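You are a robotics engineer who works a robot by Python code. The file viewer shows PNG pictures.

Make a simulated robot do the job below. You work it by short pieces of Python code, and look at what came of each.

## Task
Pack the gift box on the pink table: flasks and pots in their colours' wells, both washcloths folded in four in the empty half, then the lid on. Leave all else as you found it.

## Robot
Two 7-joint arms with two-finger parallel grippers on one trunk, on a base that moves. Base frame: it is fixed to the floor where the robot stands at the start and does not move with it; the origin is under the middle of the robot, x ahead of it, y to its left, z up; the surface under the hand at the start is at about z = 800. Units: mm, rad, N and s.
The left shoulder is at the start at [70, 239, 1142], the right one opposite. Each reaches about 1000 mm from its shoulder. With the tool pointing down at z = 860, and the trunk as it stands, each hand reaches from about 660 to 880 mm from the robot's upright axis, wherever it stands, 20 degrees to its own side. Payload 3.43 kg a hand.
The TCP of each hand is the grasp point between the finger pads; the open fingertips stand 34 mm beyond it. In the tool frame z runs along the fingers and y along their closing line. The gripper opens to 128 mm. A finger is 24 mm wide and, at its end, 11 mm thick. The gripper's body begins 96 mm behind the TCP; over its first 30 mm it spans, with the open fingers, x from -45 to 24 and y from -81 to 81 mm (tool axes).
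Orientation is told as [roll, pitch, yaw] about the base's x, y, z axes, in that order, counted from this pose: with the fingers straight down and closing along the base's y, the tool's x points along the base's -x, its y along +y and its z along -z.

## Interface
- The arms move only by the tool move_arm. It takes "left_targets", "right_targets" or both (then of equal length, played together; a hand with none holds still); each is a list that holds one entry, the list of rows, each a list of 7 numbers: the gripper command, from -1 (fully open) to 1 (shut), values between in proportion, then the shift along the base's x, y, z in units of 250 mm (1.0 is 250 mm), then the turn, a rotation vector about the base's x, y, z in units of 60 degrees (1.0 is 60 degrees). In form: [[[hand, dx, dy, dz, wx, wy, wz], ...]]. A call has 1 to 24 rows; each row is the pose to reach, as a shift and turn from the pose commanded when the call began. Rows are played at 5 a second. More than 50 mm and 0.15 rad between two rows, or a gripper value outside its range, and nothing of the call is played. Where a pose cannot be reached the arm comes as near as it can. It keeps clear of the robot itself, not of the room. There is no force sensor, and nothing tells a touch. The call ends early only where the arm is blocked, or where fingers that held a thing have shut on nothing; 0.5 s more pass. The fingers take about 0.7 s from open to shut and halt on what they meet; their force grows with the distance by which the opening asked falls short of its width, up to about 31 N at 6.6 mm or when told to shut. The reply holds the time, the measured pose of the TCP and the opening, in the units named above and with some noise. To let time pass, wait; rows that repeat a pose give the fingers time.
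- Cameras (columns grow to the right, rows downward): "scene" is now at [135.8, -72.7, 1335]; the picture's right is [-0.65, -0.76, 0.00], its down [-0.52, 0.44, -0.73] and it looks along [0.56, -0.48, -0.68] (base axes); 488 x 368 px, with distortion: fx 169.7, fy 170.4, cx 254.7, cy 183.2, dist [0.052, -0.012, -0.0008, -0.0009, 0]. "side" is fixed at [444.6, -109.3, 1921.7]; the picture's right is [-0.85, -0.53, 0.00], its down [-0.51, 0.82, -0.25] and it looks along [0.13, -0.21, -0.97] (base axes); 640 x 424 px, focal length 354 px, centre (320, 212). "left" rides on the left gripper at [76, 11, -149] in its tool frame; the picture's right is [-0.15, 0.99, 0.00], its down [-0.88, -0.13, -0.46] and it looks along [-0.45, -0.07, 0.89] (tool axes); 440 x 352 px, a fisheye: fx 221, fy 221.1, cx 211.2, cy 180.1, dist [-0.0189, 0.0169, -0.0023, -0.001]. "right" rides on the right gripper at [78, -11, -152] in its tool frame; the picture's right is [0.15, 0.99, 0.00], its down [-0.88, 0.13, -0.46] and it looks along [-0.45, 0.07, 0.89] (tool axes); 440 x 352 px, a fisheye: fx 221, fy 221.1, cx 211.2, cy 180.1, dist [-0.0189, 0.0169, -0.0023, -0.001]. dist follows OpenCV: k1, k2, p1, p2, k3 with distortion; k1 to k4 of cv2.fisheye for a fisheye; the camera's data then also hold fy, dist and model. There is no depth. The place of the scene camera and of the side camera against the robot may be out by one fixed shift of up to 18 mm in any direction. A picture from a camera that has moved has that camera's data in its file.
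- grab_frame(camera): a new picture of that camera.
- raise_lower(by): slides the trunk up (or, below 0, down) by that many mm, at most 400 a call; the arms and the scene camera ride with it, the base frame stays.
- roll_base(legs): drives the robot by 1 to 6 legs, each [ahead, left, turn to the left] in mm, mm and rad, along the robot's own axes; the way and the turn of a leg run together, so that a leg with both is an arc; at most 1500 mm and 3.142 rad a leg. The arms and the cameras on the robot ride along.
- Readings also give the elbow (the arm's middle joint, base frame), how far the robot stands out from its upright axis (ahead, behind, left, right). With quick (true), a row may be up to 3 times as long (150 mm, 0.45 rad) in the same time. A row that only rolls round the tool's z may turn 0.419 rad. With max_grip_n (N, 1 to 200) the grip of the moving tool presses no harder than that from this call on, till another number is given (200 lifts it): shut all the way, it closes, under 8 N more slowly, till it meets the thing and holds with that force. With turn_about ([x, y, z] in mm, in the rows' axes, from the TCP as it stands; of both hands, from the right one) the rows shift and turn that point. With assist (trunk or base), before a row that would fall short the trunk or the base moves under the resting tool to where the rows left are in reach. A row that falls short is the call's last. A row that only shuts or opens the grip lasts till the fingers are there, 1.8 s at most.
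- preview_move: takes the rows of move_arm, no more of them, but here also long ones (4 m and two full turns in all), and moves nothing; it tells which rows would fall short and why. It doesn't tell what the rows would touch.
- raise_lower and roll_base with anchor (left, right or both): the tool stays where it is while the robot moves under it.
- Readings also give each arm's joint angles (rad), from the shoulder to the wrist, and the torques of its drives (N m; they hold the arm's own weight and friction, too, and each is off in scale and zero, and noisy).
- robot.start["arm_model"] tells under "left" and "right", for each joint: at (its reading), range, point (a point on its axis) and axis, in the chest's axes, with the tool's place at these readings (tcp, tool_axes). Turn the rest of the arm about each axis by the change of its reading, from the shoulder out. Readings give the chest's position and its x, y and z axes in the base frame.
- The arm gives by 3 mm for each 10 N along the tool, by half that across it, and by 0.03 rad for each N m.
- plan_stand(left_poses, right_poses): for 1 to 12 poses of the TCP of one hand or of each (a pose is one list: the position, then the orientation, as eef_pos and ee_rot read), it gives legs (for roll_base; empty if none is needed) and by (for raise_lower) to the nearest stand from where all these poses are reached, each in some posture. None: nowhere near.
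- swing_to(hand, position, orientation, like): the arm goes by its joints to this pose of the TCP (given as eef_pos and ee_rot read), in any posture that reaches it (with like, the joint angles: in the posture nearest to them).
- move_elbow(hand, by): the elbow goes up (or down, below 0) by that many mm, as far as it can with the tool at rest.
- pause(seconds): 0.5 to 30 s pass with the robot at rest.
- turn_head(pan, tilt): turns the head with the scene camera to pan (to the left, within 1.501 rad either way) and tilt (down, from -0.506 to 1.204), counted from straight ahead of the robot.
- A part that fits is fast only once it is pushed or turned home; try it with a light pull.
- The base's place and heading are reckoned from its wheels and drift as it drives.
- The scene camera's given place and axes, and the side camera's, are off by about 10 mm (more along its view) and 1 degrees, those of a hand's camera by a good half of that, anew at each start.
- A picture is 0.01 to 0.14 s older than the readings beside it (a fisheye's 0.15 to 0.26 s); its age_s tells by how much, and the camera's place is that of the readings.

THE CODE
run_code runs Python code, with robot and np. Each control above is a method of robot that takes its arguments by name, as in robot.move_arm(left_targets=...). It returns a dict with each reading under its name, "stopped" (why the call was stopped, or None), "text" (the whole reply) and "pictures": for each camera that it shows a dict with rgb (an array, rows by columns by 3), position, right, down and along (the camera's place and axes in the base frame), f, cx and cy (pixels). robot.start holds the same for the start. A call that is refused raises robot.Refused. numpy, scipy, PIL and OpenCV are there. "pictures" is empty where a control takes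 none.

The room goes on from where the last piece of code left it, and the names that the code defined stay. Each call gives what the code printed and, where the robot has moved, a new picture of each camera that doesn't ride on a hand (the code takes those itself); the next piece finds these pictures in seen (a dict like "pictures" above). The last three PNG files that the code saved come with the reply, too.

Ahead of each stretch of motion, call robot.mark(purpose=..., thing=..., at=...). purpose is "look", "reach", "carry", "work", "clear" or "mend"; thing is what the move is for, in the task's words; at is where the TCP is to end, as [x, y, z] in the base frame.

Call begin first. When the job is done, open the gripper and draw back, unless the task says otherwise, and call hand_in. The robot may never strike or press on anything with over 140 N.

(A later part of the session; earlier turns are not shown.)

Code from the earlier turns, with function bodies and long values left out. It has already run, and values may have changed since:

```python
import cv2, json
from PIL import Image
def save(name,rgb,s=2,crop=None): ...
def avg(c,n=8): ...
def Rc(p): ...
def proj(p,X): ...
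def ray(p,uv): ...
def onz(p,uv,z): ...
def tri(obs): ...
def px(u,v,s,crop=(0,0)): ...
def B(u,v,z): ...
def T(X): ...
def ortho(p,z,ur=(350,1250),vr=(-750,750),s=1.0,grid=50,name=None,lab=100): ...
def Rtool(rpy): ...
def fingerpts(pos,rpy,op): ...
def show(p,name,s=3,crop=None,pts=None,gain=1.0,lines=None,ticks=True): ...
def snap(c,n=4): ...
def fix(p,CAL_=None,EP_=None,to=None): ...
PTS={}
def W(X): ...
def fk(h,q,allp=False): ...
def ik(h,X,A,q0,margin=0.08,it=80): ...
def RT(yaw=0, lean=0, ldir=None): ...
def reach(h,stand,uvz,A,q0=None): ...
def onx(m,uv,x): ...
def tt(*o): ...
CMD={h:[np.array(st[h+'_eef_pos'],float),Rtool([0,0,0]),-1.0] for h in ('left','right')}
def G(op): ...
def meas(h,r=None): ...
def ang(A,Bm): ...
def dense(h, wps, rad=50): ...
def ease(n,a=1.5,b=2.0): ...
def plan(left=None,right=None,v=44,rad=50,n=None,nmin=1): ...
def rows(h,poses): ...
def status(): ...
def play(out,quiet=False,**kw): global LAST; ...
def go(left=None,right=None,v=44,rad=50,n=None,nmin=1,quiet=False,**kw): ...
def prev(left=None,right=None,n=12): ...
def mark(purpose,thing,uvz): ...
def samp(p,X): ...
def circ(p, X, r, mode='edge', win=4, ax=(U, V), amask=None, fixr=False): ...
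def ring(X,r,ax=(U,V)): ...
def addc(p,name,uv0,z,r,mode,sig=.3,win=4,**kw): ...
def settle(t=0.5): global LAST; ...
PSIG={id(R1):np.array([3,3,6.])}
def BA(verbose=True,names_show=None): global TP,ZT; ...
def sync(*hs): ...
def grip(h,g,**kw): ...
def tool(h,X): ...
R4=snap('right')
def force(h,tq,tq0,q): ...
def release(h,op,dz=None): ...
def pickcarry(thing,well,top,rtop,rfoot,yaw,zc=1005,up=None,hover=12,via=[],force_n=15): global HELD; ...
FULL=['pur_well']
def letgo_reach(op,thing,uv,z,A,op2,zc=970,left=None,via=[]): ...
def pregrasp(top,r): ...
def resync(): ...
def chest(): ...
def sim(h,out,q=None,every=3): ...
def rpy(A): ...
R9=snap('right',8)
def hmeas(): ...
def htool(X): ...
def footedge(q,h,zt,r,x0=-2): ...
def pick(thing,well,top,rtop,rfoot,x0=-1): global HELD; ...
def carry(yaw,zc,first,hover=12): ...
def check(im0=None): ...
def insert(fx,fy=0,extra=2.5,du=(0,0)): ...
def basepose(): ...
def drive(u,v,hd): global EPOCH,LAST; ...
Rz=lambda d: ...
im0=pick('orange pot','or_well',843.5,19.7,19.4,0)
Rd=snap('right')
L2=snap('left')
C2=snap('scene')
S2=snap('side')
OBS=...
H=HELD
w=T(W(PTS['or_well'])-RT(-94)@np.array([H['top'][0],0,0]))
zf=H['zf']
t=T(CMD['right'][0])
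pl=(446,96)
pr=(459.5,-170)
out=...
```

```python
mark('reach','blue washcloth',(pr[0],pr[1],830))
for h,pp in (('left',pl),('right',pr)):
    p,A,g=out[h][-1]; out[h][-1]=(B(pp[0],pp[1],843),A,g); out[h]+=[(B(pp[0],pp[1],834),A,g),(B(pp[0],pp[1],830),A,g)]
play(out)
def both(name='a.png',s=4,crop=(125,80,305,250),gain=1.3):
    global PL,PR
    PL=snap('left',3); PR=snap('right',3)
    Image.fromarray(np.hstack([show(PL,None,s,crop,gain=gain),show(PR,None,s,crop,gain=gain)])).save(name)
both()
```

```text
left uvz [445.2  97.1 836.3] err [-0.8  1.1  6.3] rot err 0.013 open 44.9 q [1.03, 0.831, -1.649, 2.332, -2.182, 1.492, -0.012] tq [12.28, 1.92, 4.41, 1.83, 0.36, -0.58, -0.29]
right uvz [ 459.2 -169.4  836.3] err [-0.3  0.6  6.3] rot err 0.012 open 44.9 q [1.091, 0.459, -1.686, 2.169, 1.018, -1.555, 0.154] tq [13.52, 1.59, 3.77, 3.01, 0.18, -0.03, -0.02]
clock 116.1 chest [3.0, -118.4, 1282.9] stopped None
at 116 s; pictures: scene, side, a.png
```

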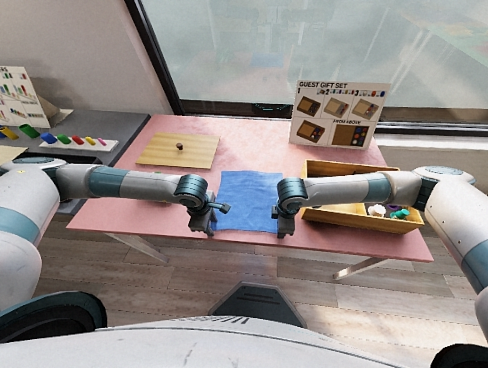

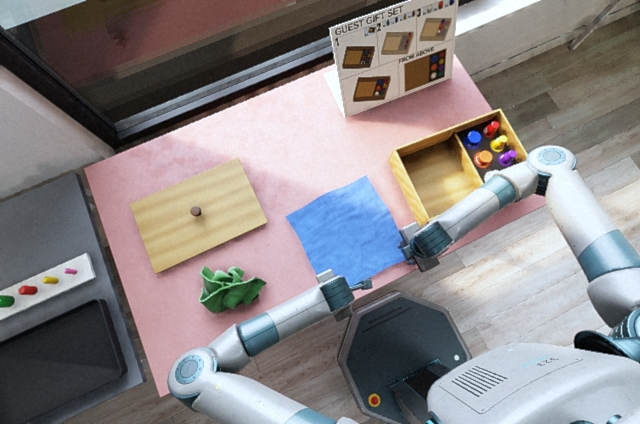

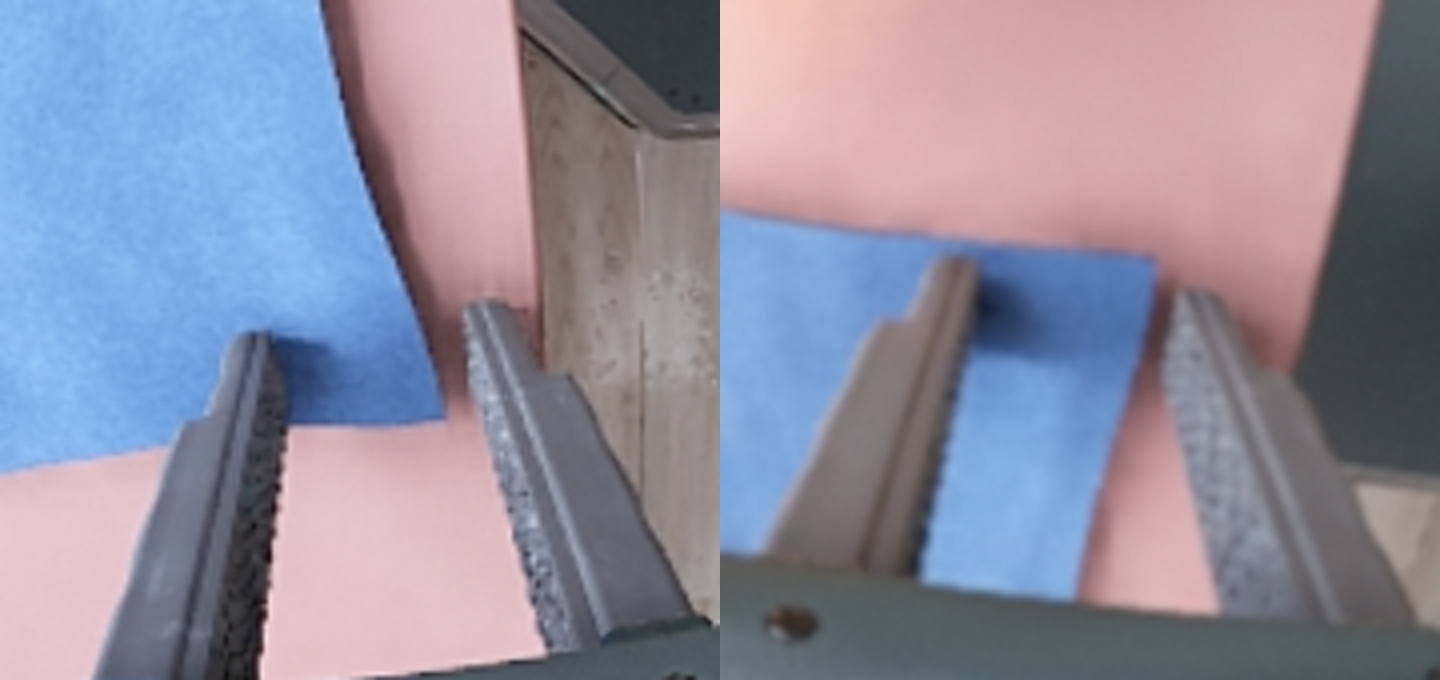

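```python
def tippose(u,v,z,A): return (T(B(u,v,z)-A@np.array([0,0,34.])),A)
A=RT(90,6,0)
mark('work','blue washcloth',(pr[0],pr[1],833))
go(left=[tippose(pl[0],pl[1],797.5,A)],right=[tippose(pr[0],pr[1],797.5,A)],nmin=2)
both('a.png')
grip(['left','right'],1.0)
both('b.png')
```

```text
left uvz [442.5  97.1 837. ] err [0.1 1.1 5.7] rot err 0.011 open 44.5 q [1.016, 0.836, -1.679, 2.388, -2.302, 1.506, 0.047] tq [12.97, 0.92, 4.15, 1.37, 0.27, -1.17, -0.21]
right uvz [ 456.2 -169.3  837. ] err [0.3 0.7 5.7] rot err 0.006 open 44.9 q [1.08, 0.454, -1.714, 2.229, 0.906, -1.59, 0.218] tq [13.86, 0.17, 4.66, 3.86, -0.22, 0.47, 0.04]
clock 117.1 chest [3.9, -119.1, 1283.2] stopped None
left uvz [441.8  96.1 836. ] err [-0.6  0.1  4.7] rot err 0.006 open 5.1 q [1.009, 0.836, -1.682, 2.395, -2.328, 1.508, 0.054] tq [13.49, 3.41, 5.19, 1.24, 0.31, -0.28, -0.35]
right uvz [ 455.1 -168.6  835.9] err [-0.8  1.4  4.6] rot err 0.005 open 5.5 q [1.077, 0.452, -1.717, 2.231, 0.895, -1.59, 0.22] tq [14.96, 1.34, 5.19, 3.2, -0.19, -0.38, 0.0]
clock 118.1 chest [3.6, -118.8, 1283.2] stopped None
at 118 s; pictures: scene, side, a.png, b.png
```

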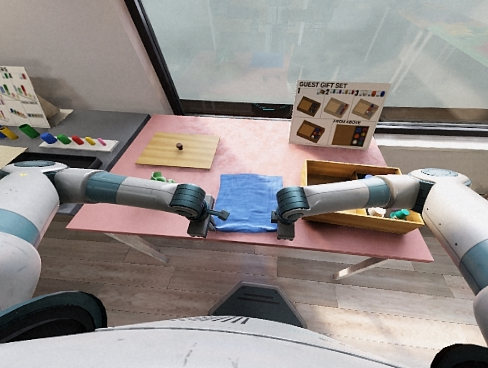

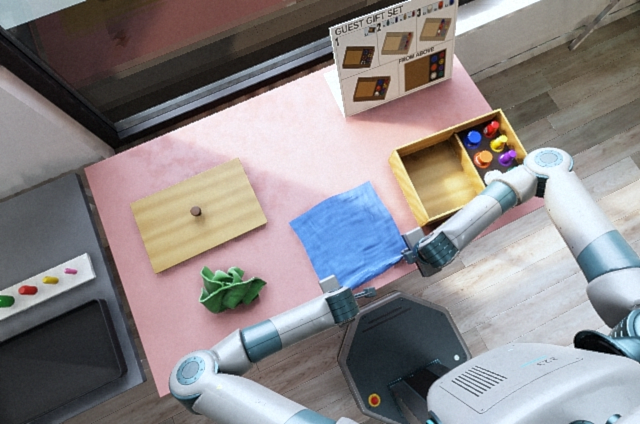

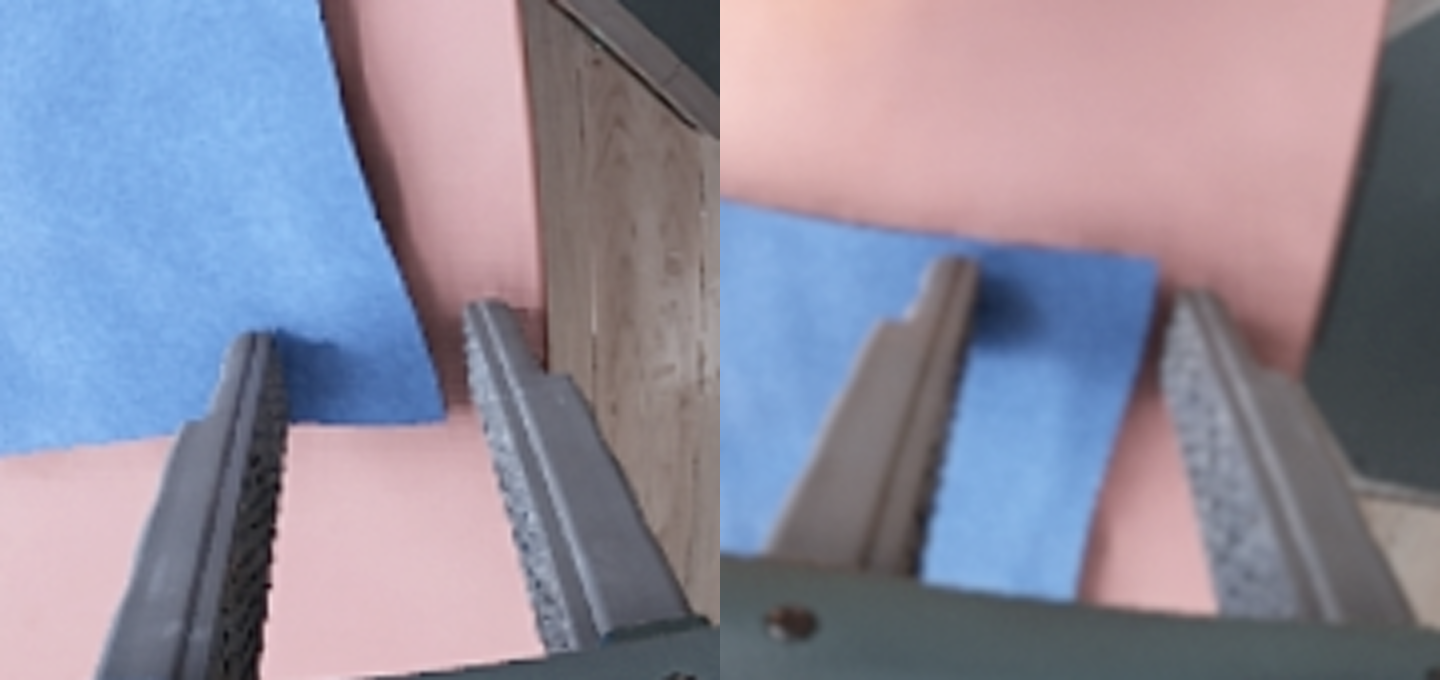

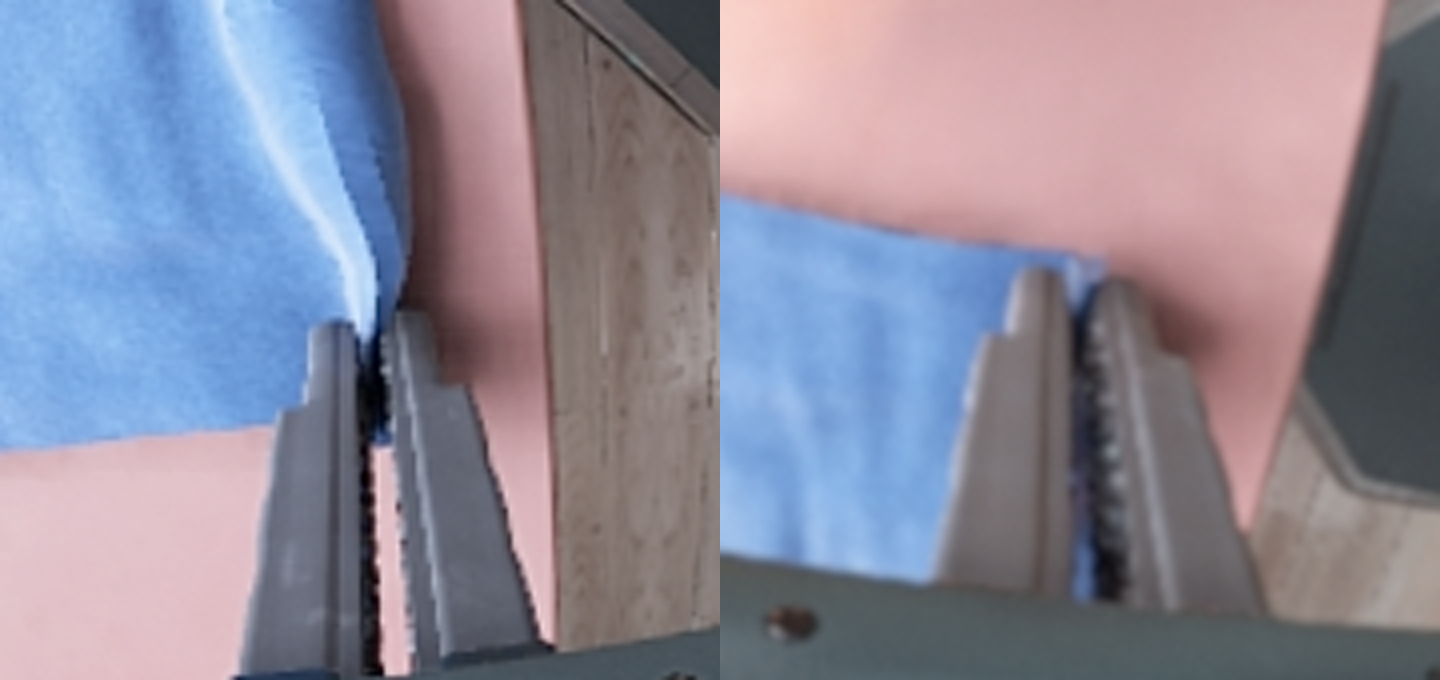

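```python
def tops(z=802,ur=(400,800),vr=(-260,200),s=1.6,name='a.png',cams=('side','scene')):
    global VIEW
    VIEW={c:snap(c,4) for c in cams}
    Image.fromarray(np.hstack([ortho(fix(VIEW[c]),z,ur,vr,s,50,None,50) for c in cams])).save(name)
def corners(p,z,col='blue',ur=(400,800),vr=(-260,200)):
    im=ortho(fix(p),z,ur,vr,2,0).astype(int); r,g,b=im[...,0],im[...,1],im[...,2]
    m=((b-r>25) if col=='blue' else ((g-r>8)&(g-b>5))).astype(np.uint8)
    m=cv2.morphologyEx(m,cv2.MORPH_OPEN,np.ones((3,3),np.uint8)); n,lab,stt,_=cv2.connectedComponentsWithStats(m); k=1+np.argmax(stt[1:,4]); yy,xx=np.nonzero(lab==k)
    P_=np.c_[ur[1]-yy/2,vr[1]-xx/2]
    return {nm:P_[np.argmax(P_@d)] for nm,d in dict(fl=(1,1),fr=(1,-1),nl=(-1,1),nr=(-1,-1)).items()}
tops()
for c in VIEW: print(c,corners(VIEW[c],802))
print('before',corners(S2,802),corners(C2,802))
show(PL,'b.png',2.5)
```

```text
side {'fl': array([713., 120.]), 'fr': array([ 725.5, -178. ]), 'nl': array([400.5, 112. ]), 'nr': array([ 400.5, -259.5])}
scene {'fl': array([713.5, 120. ]), 'fr': array([ 664. , -258.5]), 'nl': array([444.5,  89. ]), 'nr': array([ 457. , -157.5])}
before {'fl': array([736., 120.]), 'fr': array([ 747., -179.]), 'nl': array([430. , 115.5]), 'nr': array([ 445., -189.])} {'fl': array([737.5, 118.5]), 'fr': array([ 744., -176.]), 'nl': array([434., 115.]), 'nr': array([ 444.5, -186. ])}
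at 118 s; pictures: a.png, b.png
```

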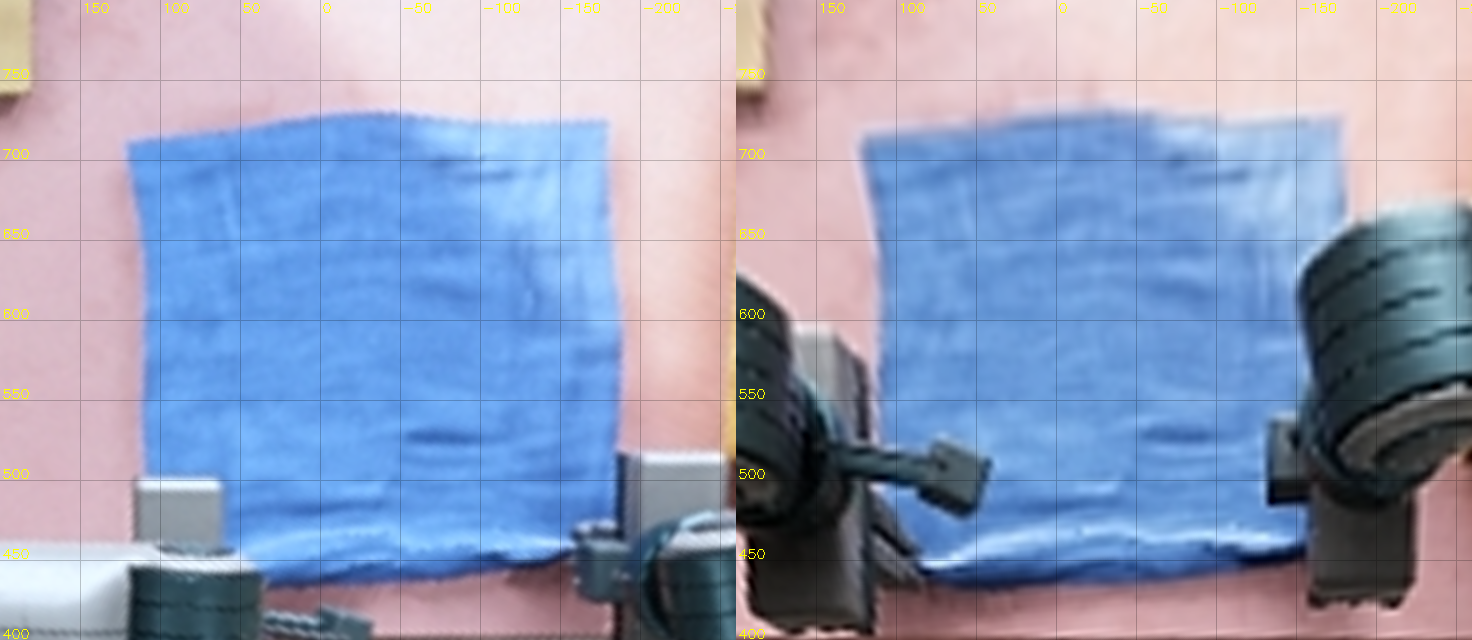

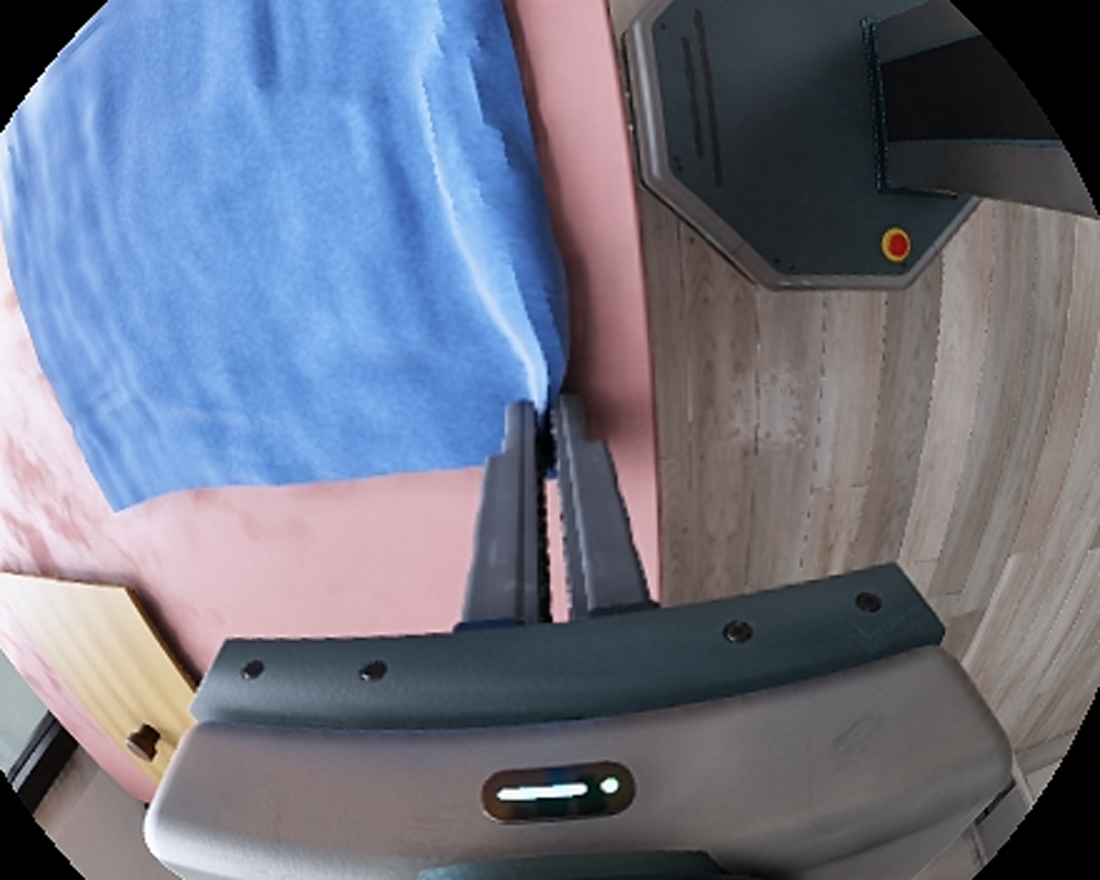

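```python
def tip(h): 
    p,A=meas(h); return T(p+A@np.array([0,0,34.]))
def arch(a,b,H,Af,n=14,zend=None):
    # fingertip path from a to b (uvz), rounded roof shape of height H; Af(t) gives the tool's axes
    w=[]
    for t in np.linspace(0,1,n+1)[1:]:
        s=t; hh=H*(1-(np.sqrt((2*t-1)**2+.06)-np.sqrt(.06))/(np.sqrt(1.06)-np.sqrt(.06)))
        x=np.array(a)*(1-s)+np.array(b)*s; w.append(tippose(x[0],x[1],x[2]+hh,Af(t)))
    return w
Af=lambda t:RT(90,6-16*t,0)
mark('work','blue washcloth',(694,-163,846))
go(left=arch(tip('left'),(676,102,812),104,Af),right=arch(tip('right'),(689,-163,812),104,Af),v=24,rad=10)
both('a.png',3,(100,40,340,270)); tops(name='b.png')
```

```text
left uvz [681.2 102.4 845.4] err [-0.7  0.4 -0.1] rot err 0.006 open 4.3 q [1.211, 0.592, -1.529, 1.477, -1.723, 1.485, -0.668] tq [27.79, -0.37, 9.7, 2.25, 0.4, 0.07, -0.25]
right uvz [ 695.4 -162.6  845.8] err [0.5 0.4 0.3] rot err 0.007 open 4.3 q [1.227, 0.262, -1.534, 1.267, 1.407, -1.517, -0.583] tq [26.18, -0.18, 9.57, 3.34, 0.1, -0.4, -0.03]
clock 122.6 chest [7.0, -120.7, 1282.3] stopped None
at 123 s; pictures: scene, side, a.png, b.png
```

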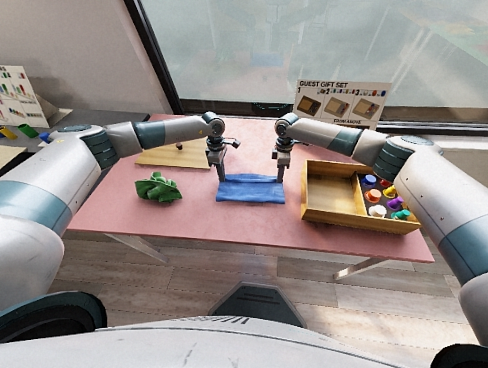

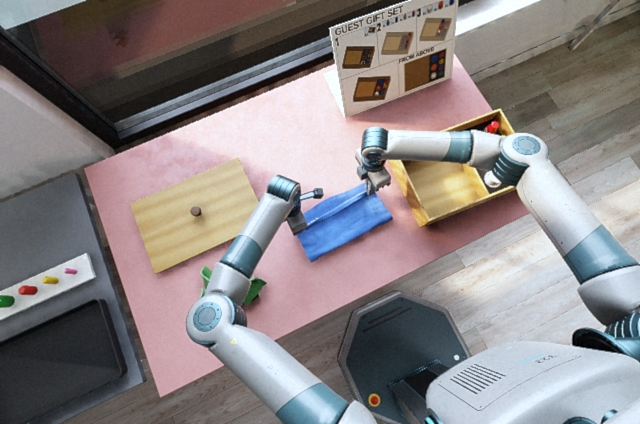

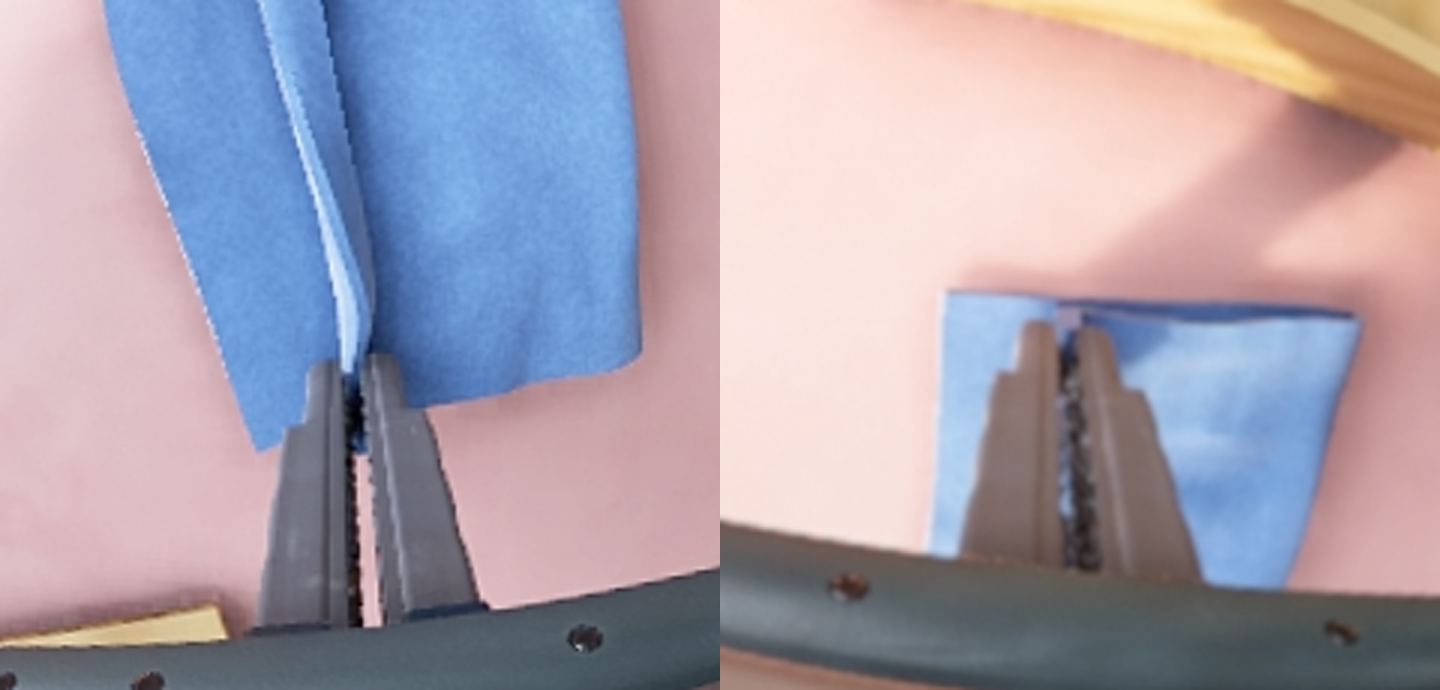

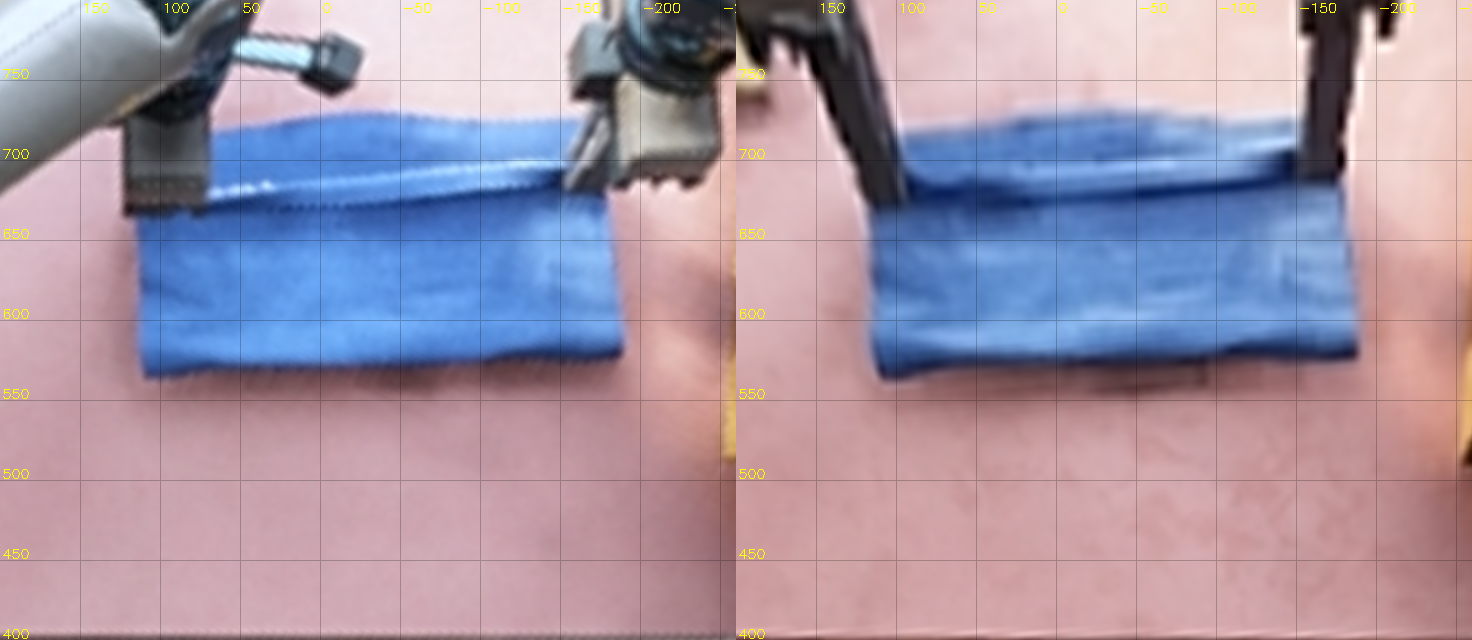

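```python
mark('clear','blue washcloth',(710,-163,855))
A=RT(90,-10,0)
def sh(h,du,dv,dz,g=None,A=None): return (T(CMD[h][0])+np.array([du,dv,dz]),A,g)
go(left=[sh('left',20,0,5,G(60))],right=[sh('right',20,0,5,G(60))],nmin=3)
both('a.png',3,(100,40,340,270)); tops(name='b.png')
```

```text
left uvz [701.5 102.1 850.8] err [-0.4  0.1  0.3] rot err 0.006 open 59.7 q [1.227, 0.559, -1.522, 1.391, -1.7, 1.499, -0.723] tq [29.15, 0.65, 9.63, 1.04, 0.37, -0.16, -0.2]
right uvz [ 715.4 -163.3  850.6] err [ 0.5 -0.3  0.1] rot err 0.004 open 59.7 q [1.237, 0.234, -1.52, 1.176, 1.421, -1.524, -0.648] tq [27.19, -1.56, 9.3, 3.44, 0.05, -0.36, -0.06]
clock 123.7 chest [7.3, -120.8, 1282.3] stopped None
at 124 s; pictures: scene, side, a.png, b.png
```

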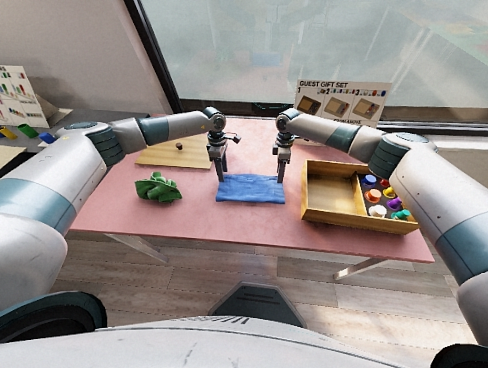

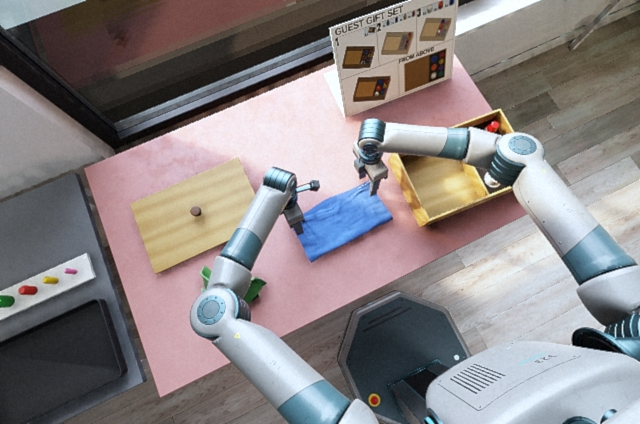

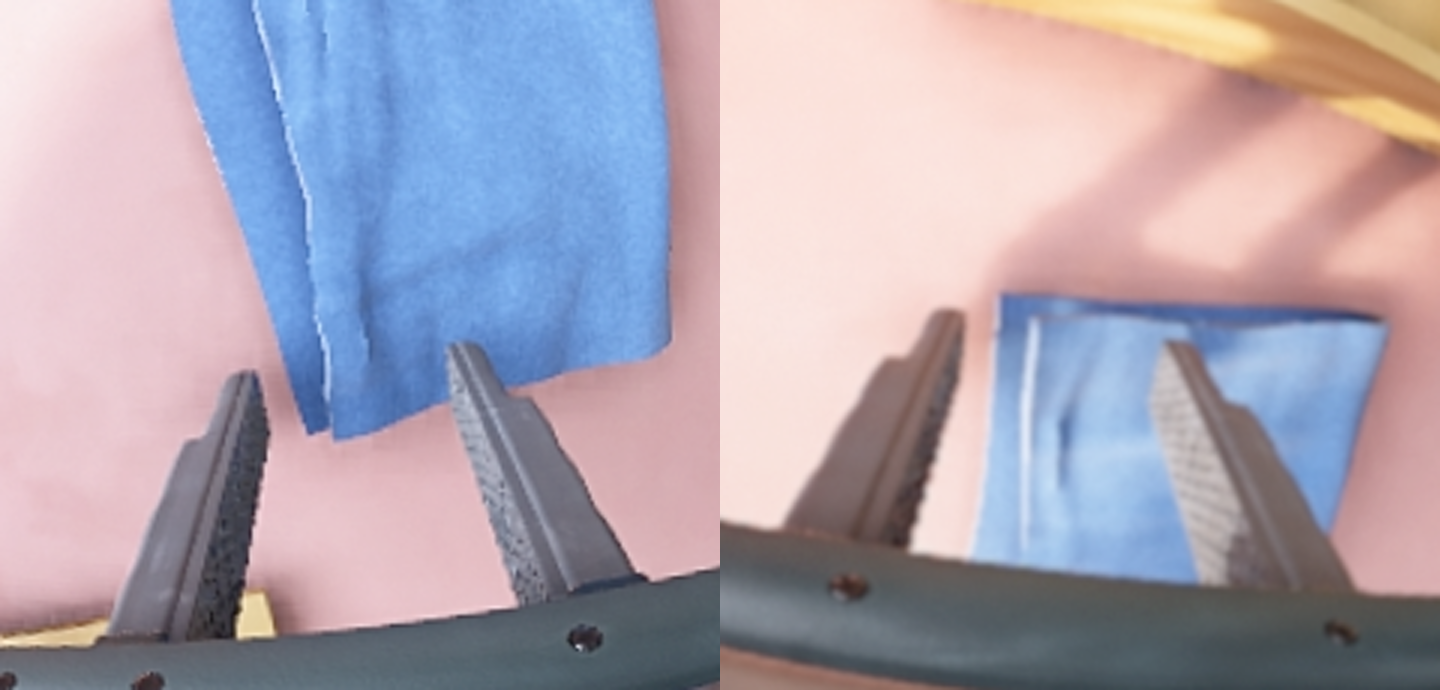

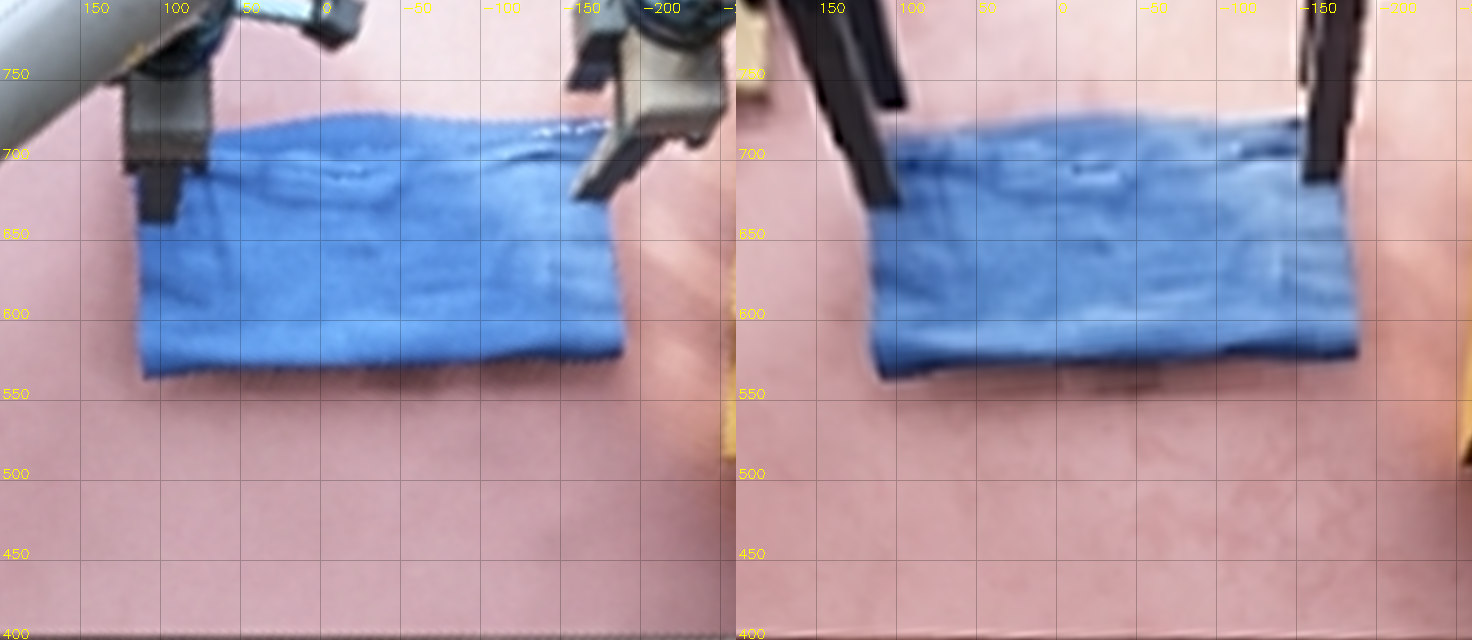

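```python
def edge_v(p,u,z,col='blue',vr=(-260,200)):
    im=ortho(fix(p),z,(u-8,u+8),vr,2,0).astype(int); r,g,b=im[...,0],im[...,1],im[...,2]
    m=(((b-r>15) if col=='blue' else ((g-r>4)&(g-b>3))).mean(0)>.5); i=np.nonzero(m)[0]; return vr[1]-i[0]/2,vr[1]-i[-1]/2
for u in (600,625,646,660): print(u,[edge_v(VIEW[c],u,804,vr=(-220,150)) for c in VIEW],edge_v(PL,u,804,vr=(0,150))[0],edge_v(PR,u,804,vr=(-220,-100))[1])
```

```text
600 [(np.float64(116.0), np.float64(-189.0)), (np.float64(116.5), np.float64(-188.0))] 119.0 -187.5
625 [(np.float64(114.5), np.float64(-186.0)), (np.float64(116.0), np.float64(-185.5))] 120.0 -186.0
646 [(np.float64(115.5), np.float64(-183.5)), (np.float64(117.0), np.float64(-183.0))] 150.0 -183.5
660 [(np.float64(116.0), np.float64(-182.0)), (np.float64(117.5), np.float64(-181.0))] 120.5 -182.0
at 124 s; pictures: none, as the robot has not moved
```

```python
def endpinch(pl,pr,yawl=0,yawr=0,thing='blue washcloth',lift=35):
    Al=RT(yawl,5.5,yawl-90); Ar=RT(yawr,5.5,yawr+90); mark('reach',thing,(pr[0],pr[1],835)); sync()
    w={}
    for h,pp,A in (('left',pl,Al),('right',pr,Ar)):
        t=tip(h); w[h]=[sh(h,0,0,lift),tippose(pp[0],pp[1],t[2]+lift-5,A)+(G(46),),tippose(pp[0],pp[1],812,A)]
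    out=plan(w['left'],w['right'],rad=25)
    for h,pp,A in (('left',pl,Al),('right',pr,Ar)):
        out[h]+=[(B(*tippose(pp[0],pp[1],z,A)[0]),A,G(46)) for z in (803,799)]
    play(out); print(tip('left'),tip('right'))
endpinch((646,99),(658,-164),0,2)
both('a.png')
grip(['left','right'],1.0)
both('b.png'); tops(name='c.png')
```

```text
left uvz [645.4 101.7 837.2] err [-0.6 -0.6  4.4] rot err 0.005 open 46.4 q [1.208, 0.735, -1.614, 1.749, -1.848, 1.25, -2.08] tq [21.28, 0.22, 7.89, 0.95, 0.21, -0.04, -0.36]
right uvz [ 658.2 -167.7  837.1] err [ 0.1 -0.4  4.3] rot err 0.003 open 46.4 q [1.11, 0.41, -1.449, 1.595, 1.19, -1.424, 1.115] tq [19.36, -0.83, 7.57, 4.08, 0.12, -0.13, -0.02]
clock 127.3 chest [4.9, -119.7, 1282.4] stopped None
[645.5  98.2 803.4] [ 658.1 -164.3  803.3]
left uvz [646.1  97.6 838.2] err [ 0.1 -4.7  5.4] rot err 0.018 open 11.3 q [1.208, 0.731, -1.611, 1.749, -1.843, 1.244, -2.084] tq [20.22, 8.9, 6.26, -1.83, -0.9, 1.92, -0.34]
right uvz [ 657.7 -161.8  838.1] err [-0.4  5.4  5.3] rot err 0.018 open 7.8 q [1.108, 0.407, -1.443, 1.6, 1.189, -1.414, 1.119] tq [18.48, 8.8, 4.76, 1.11, -0.99, -2.89, -0.07]
clock 128.1 chest [5.0, -119.6, 1282.0] stopped None
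at 128 s; pictures: scene, side, a.png, b.png, c.png
```

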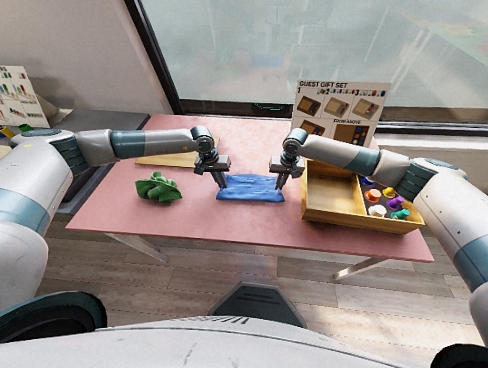

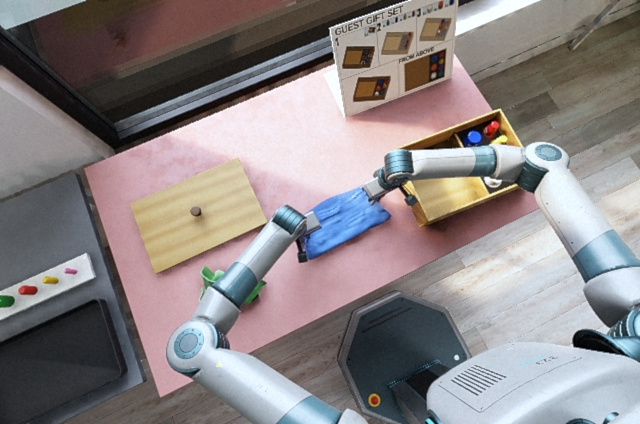

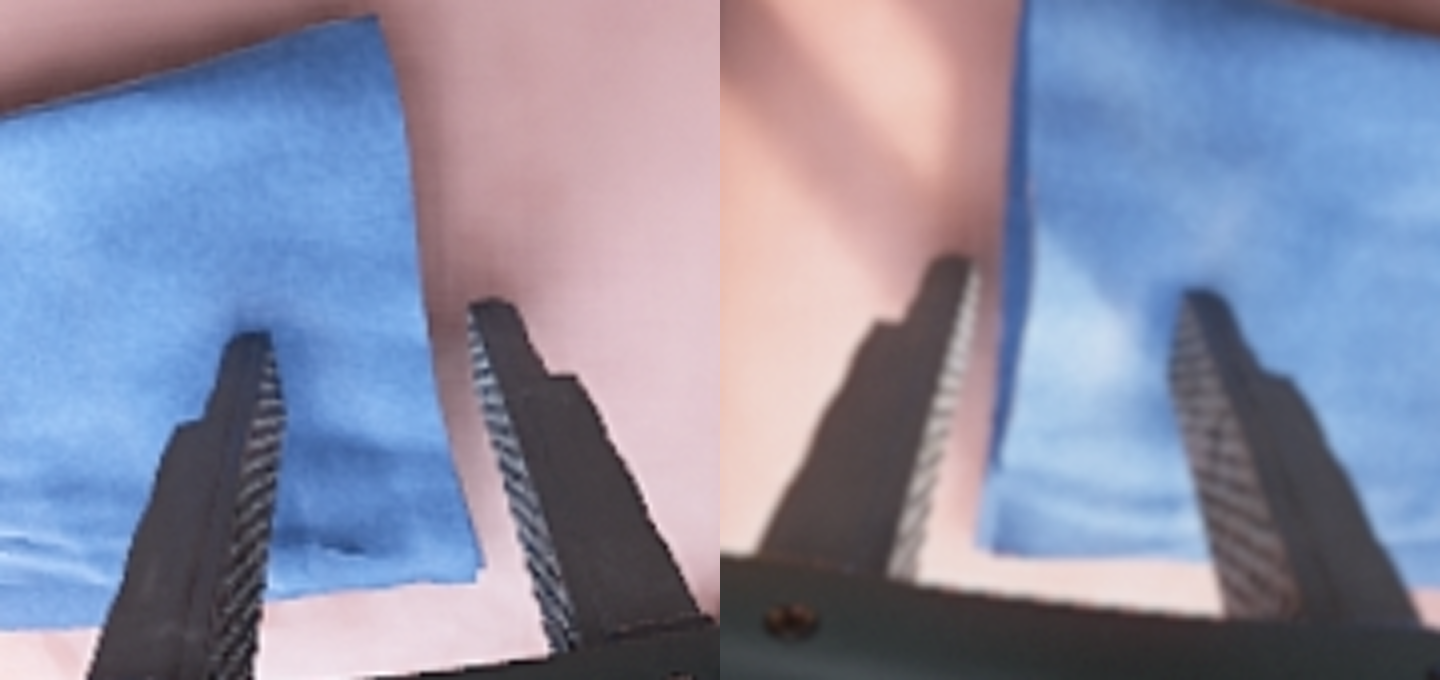

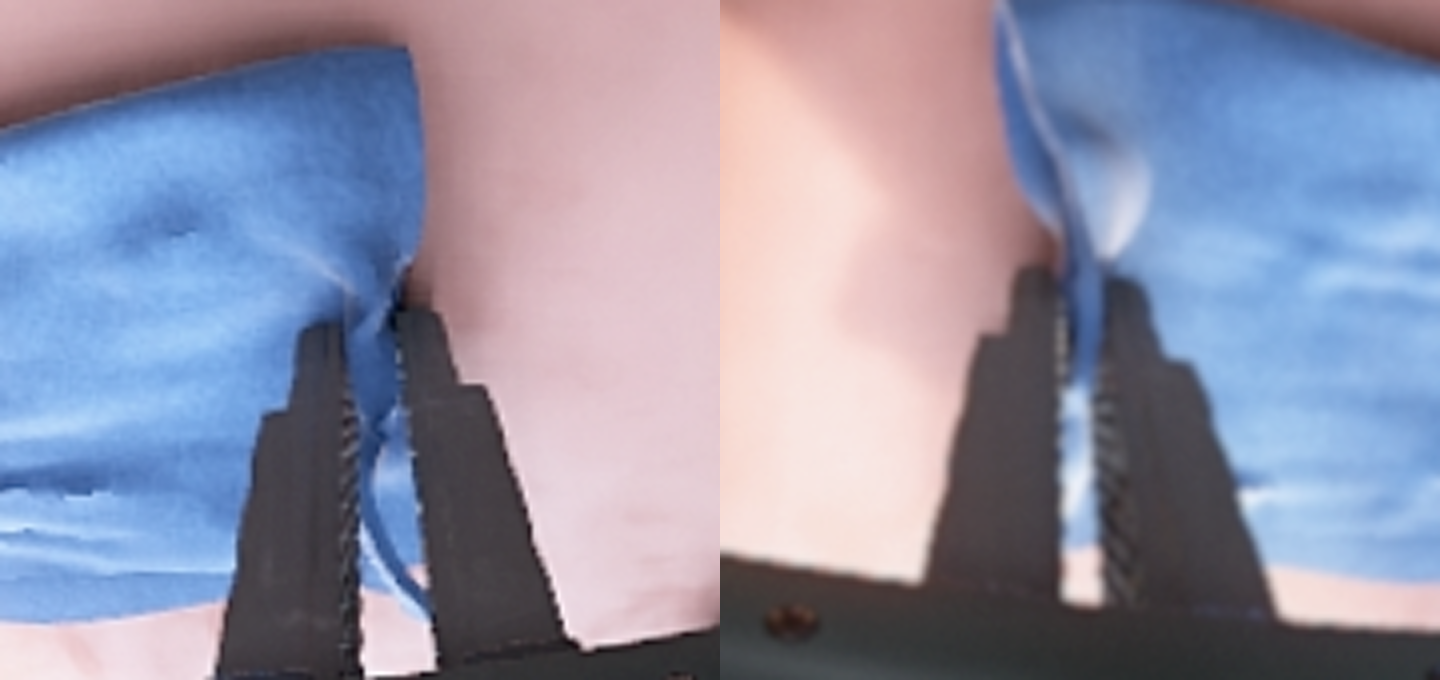

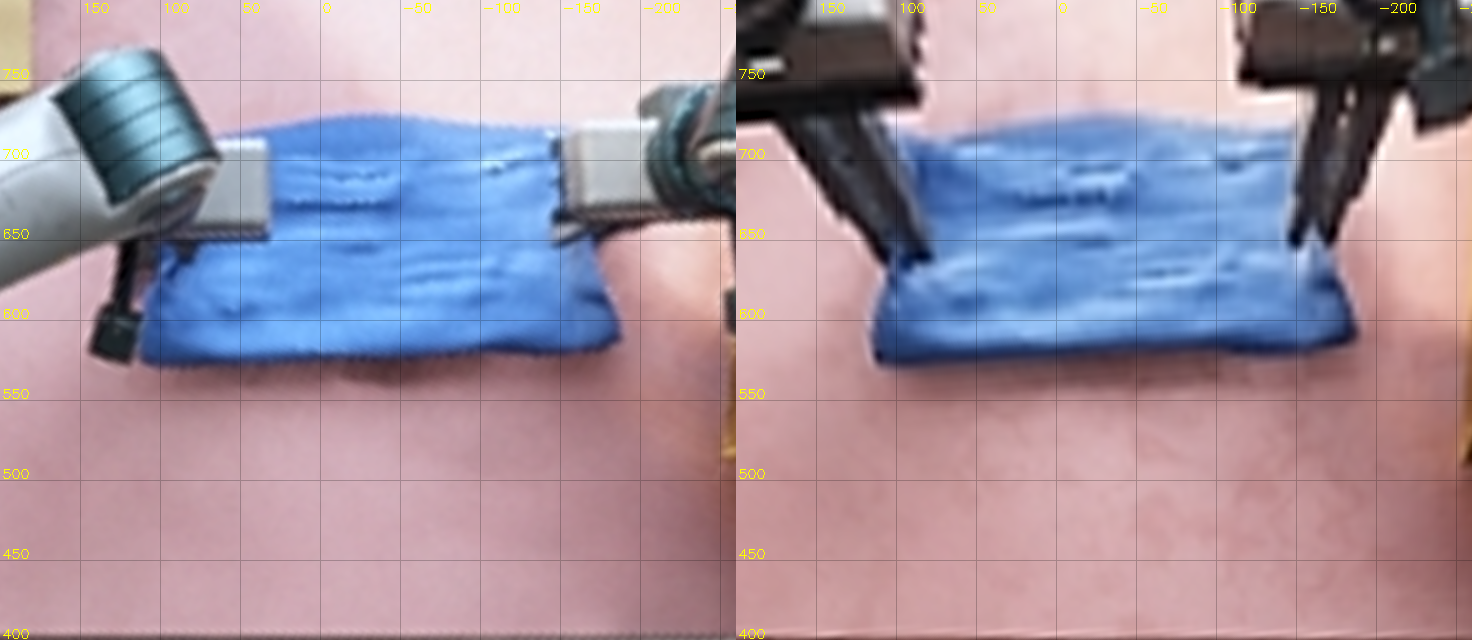

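```python
def lean_l(a,yaw=0): return RT(yaw,a,yaw-90)
def lean_r(a,yaw=0): return RT(yaw,a,yaw+90)
mark('carry','blue washcloth',(628,-450,940))
go(left=[tippose(646,76,812,lean_l(7)),tippose(644,25,900,lean_l(17)),tippose(642,-5,965,lean_l(19,-2))],
   right=[tippose(657,-144,812,lean_r(7,1)),tippose(650,-135,900,lean_r(17)),tippose(640,-155,965,lean_r(19,-2))],v=28,rad=25)
both('a.png',2.2,(60,20,380,300)); 
V1={c:snap(c,3) for c in ('side','scene')}
Image.fromarray(np.hstack([show(V1['scene'],None,6,(190,110,310,220)),show(V1['side'],None,6,(290,150,410,260))])).save('b.png')
```

```text
left uvz [642.1   5.6 996.9] err [-0.3 -0.5 -0.2] rot err 0.003 open 10.5 q [1.367, 0.695, -1.452, 1.887, -1.595, 1.304, -1.997] tq [26.81, -0.76, 11.49, 1.63, 0.5, -0.37, -0.24]
right uvz [ 639.4 -166.1  997.1] err [-0.2 -0.1 -0. ] rot err 0.005 open 7.0 q [1.213, 0.55, -1.239, 1.864, 1.414, -1.47, 1.257] tq [23.46, 1.19, 10.95, 3.74, 0.2, 0.1, -0.01]
clock 130.5 chest [6.4, -121.0, 1282.4] stopped None
at 131 s; pictures: scene, side, a.png, b.png
```

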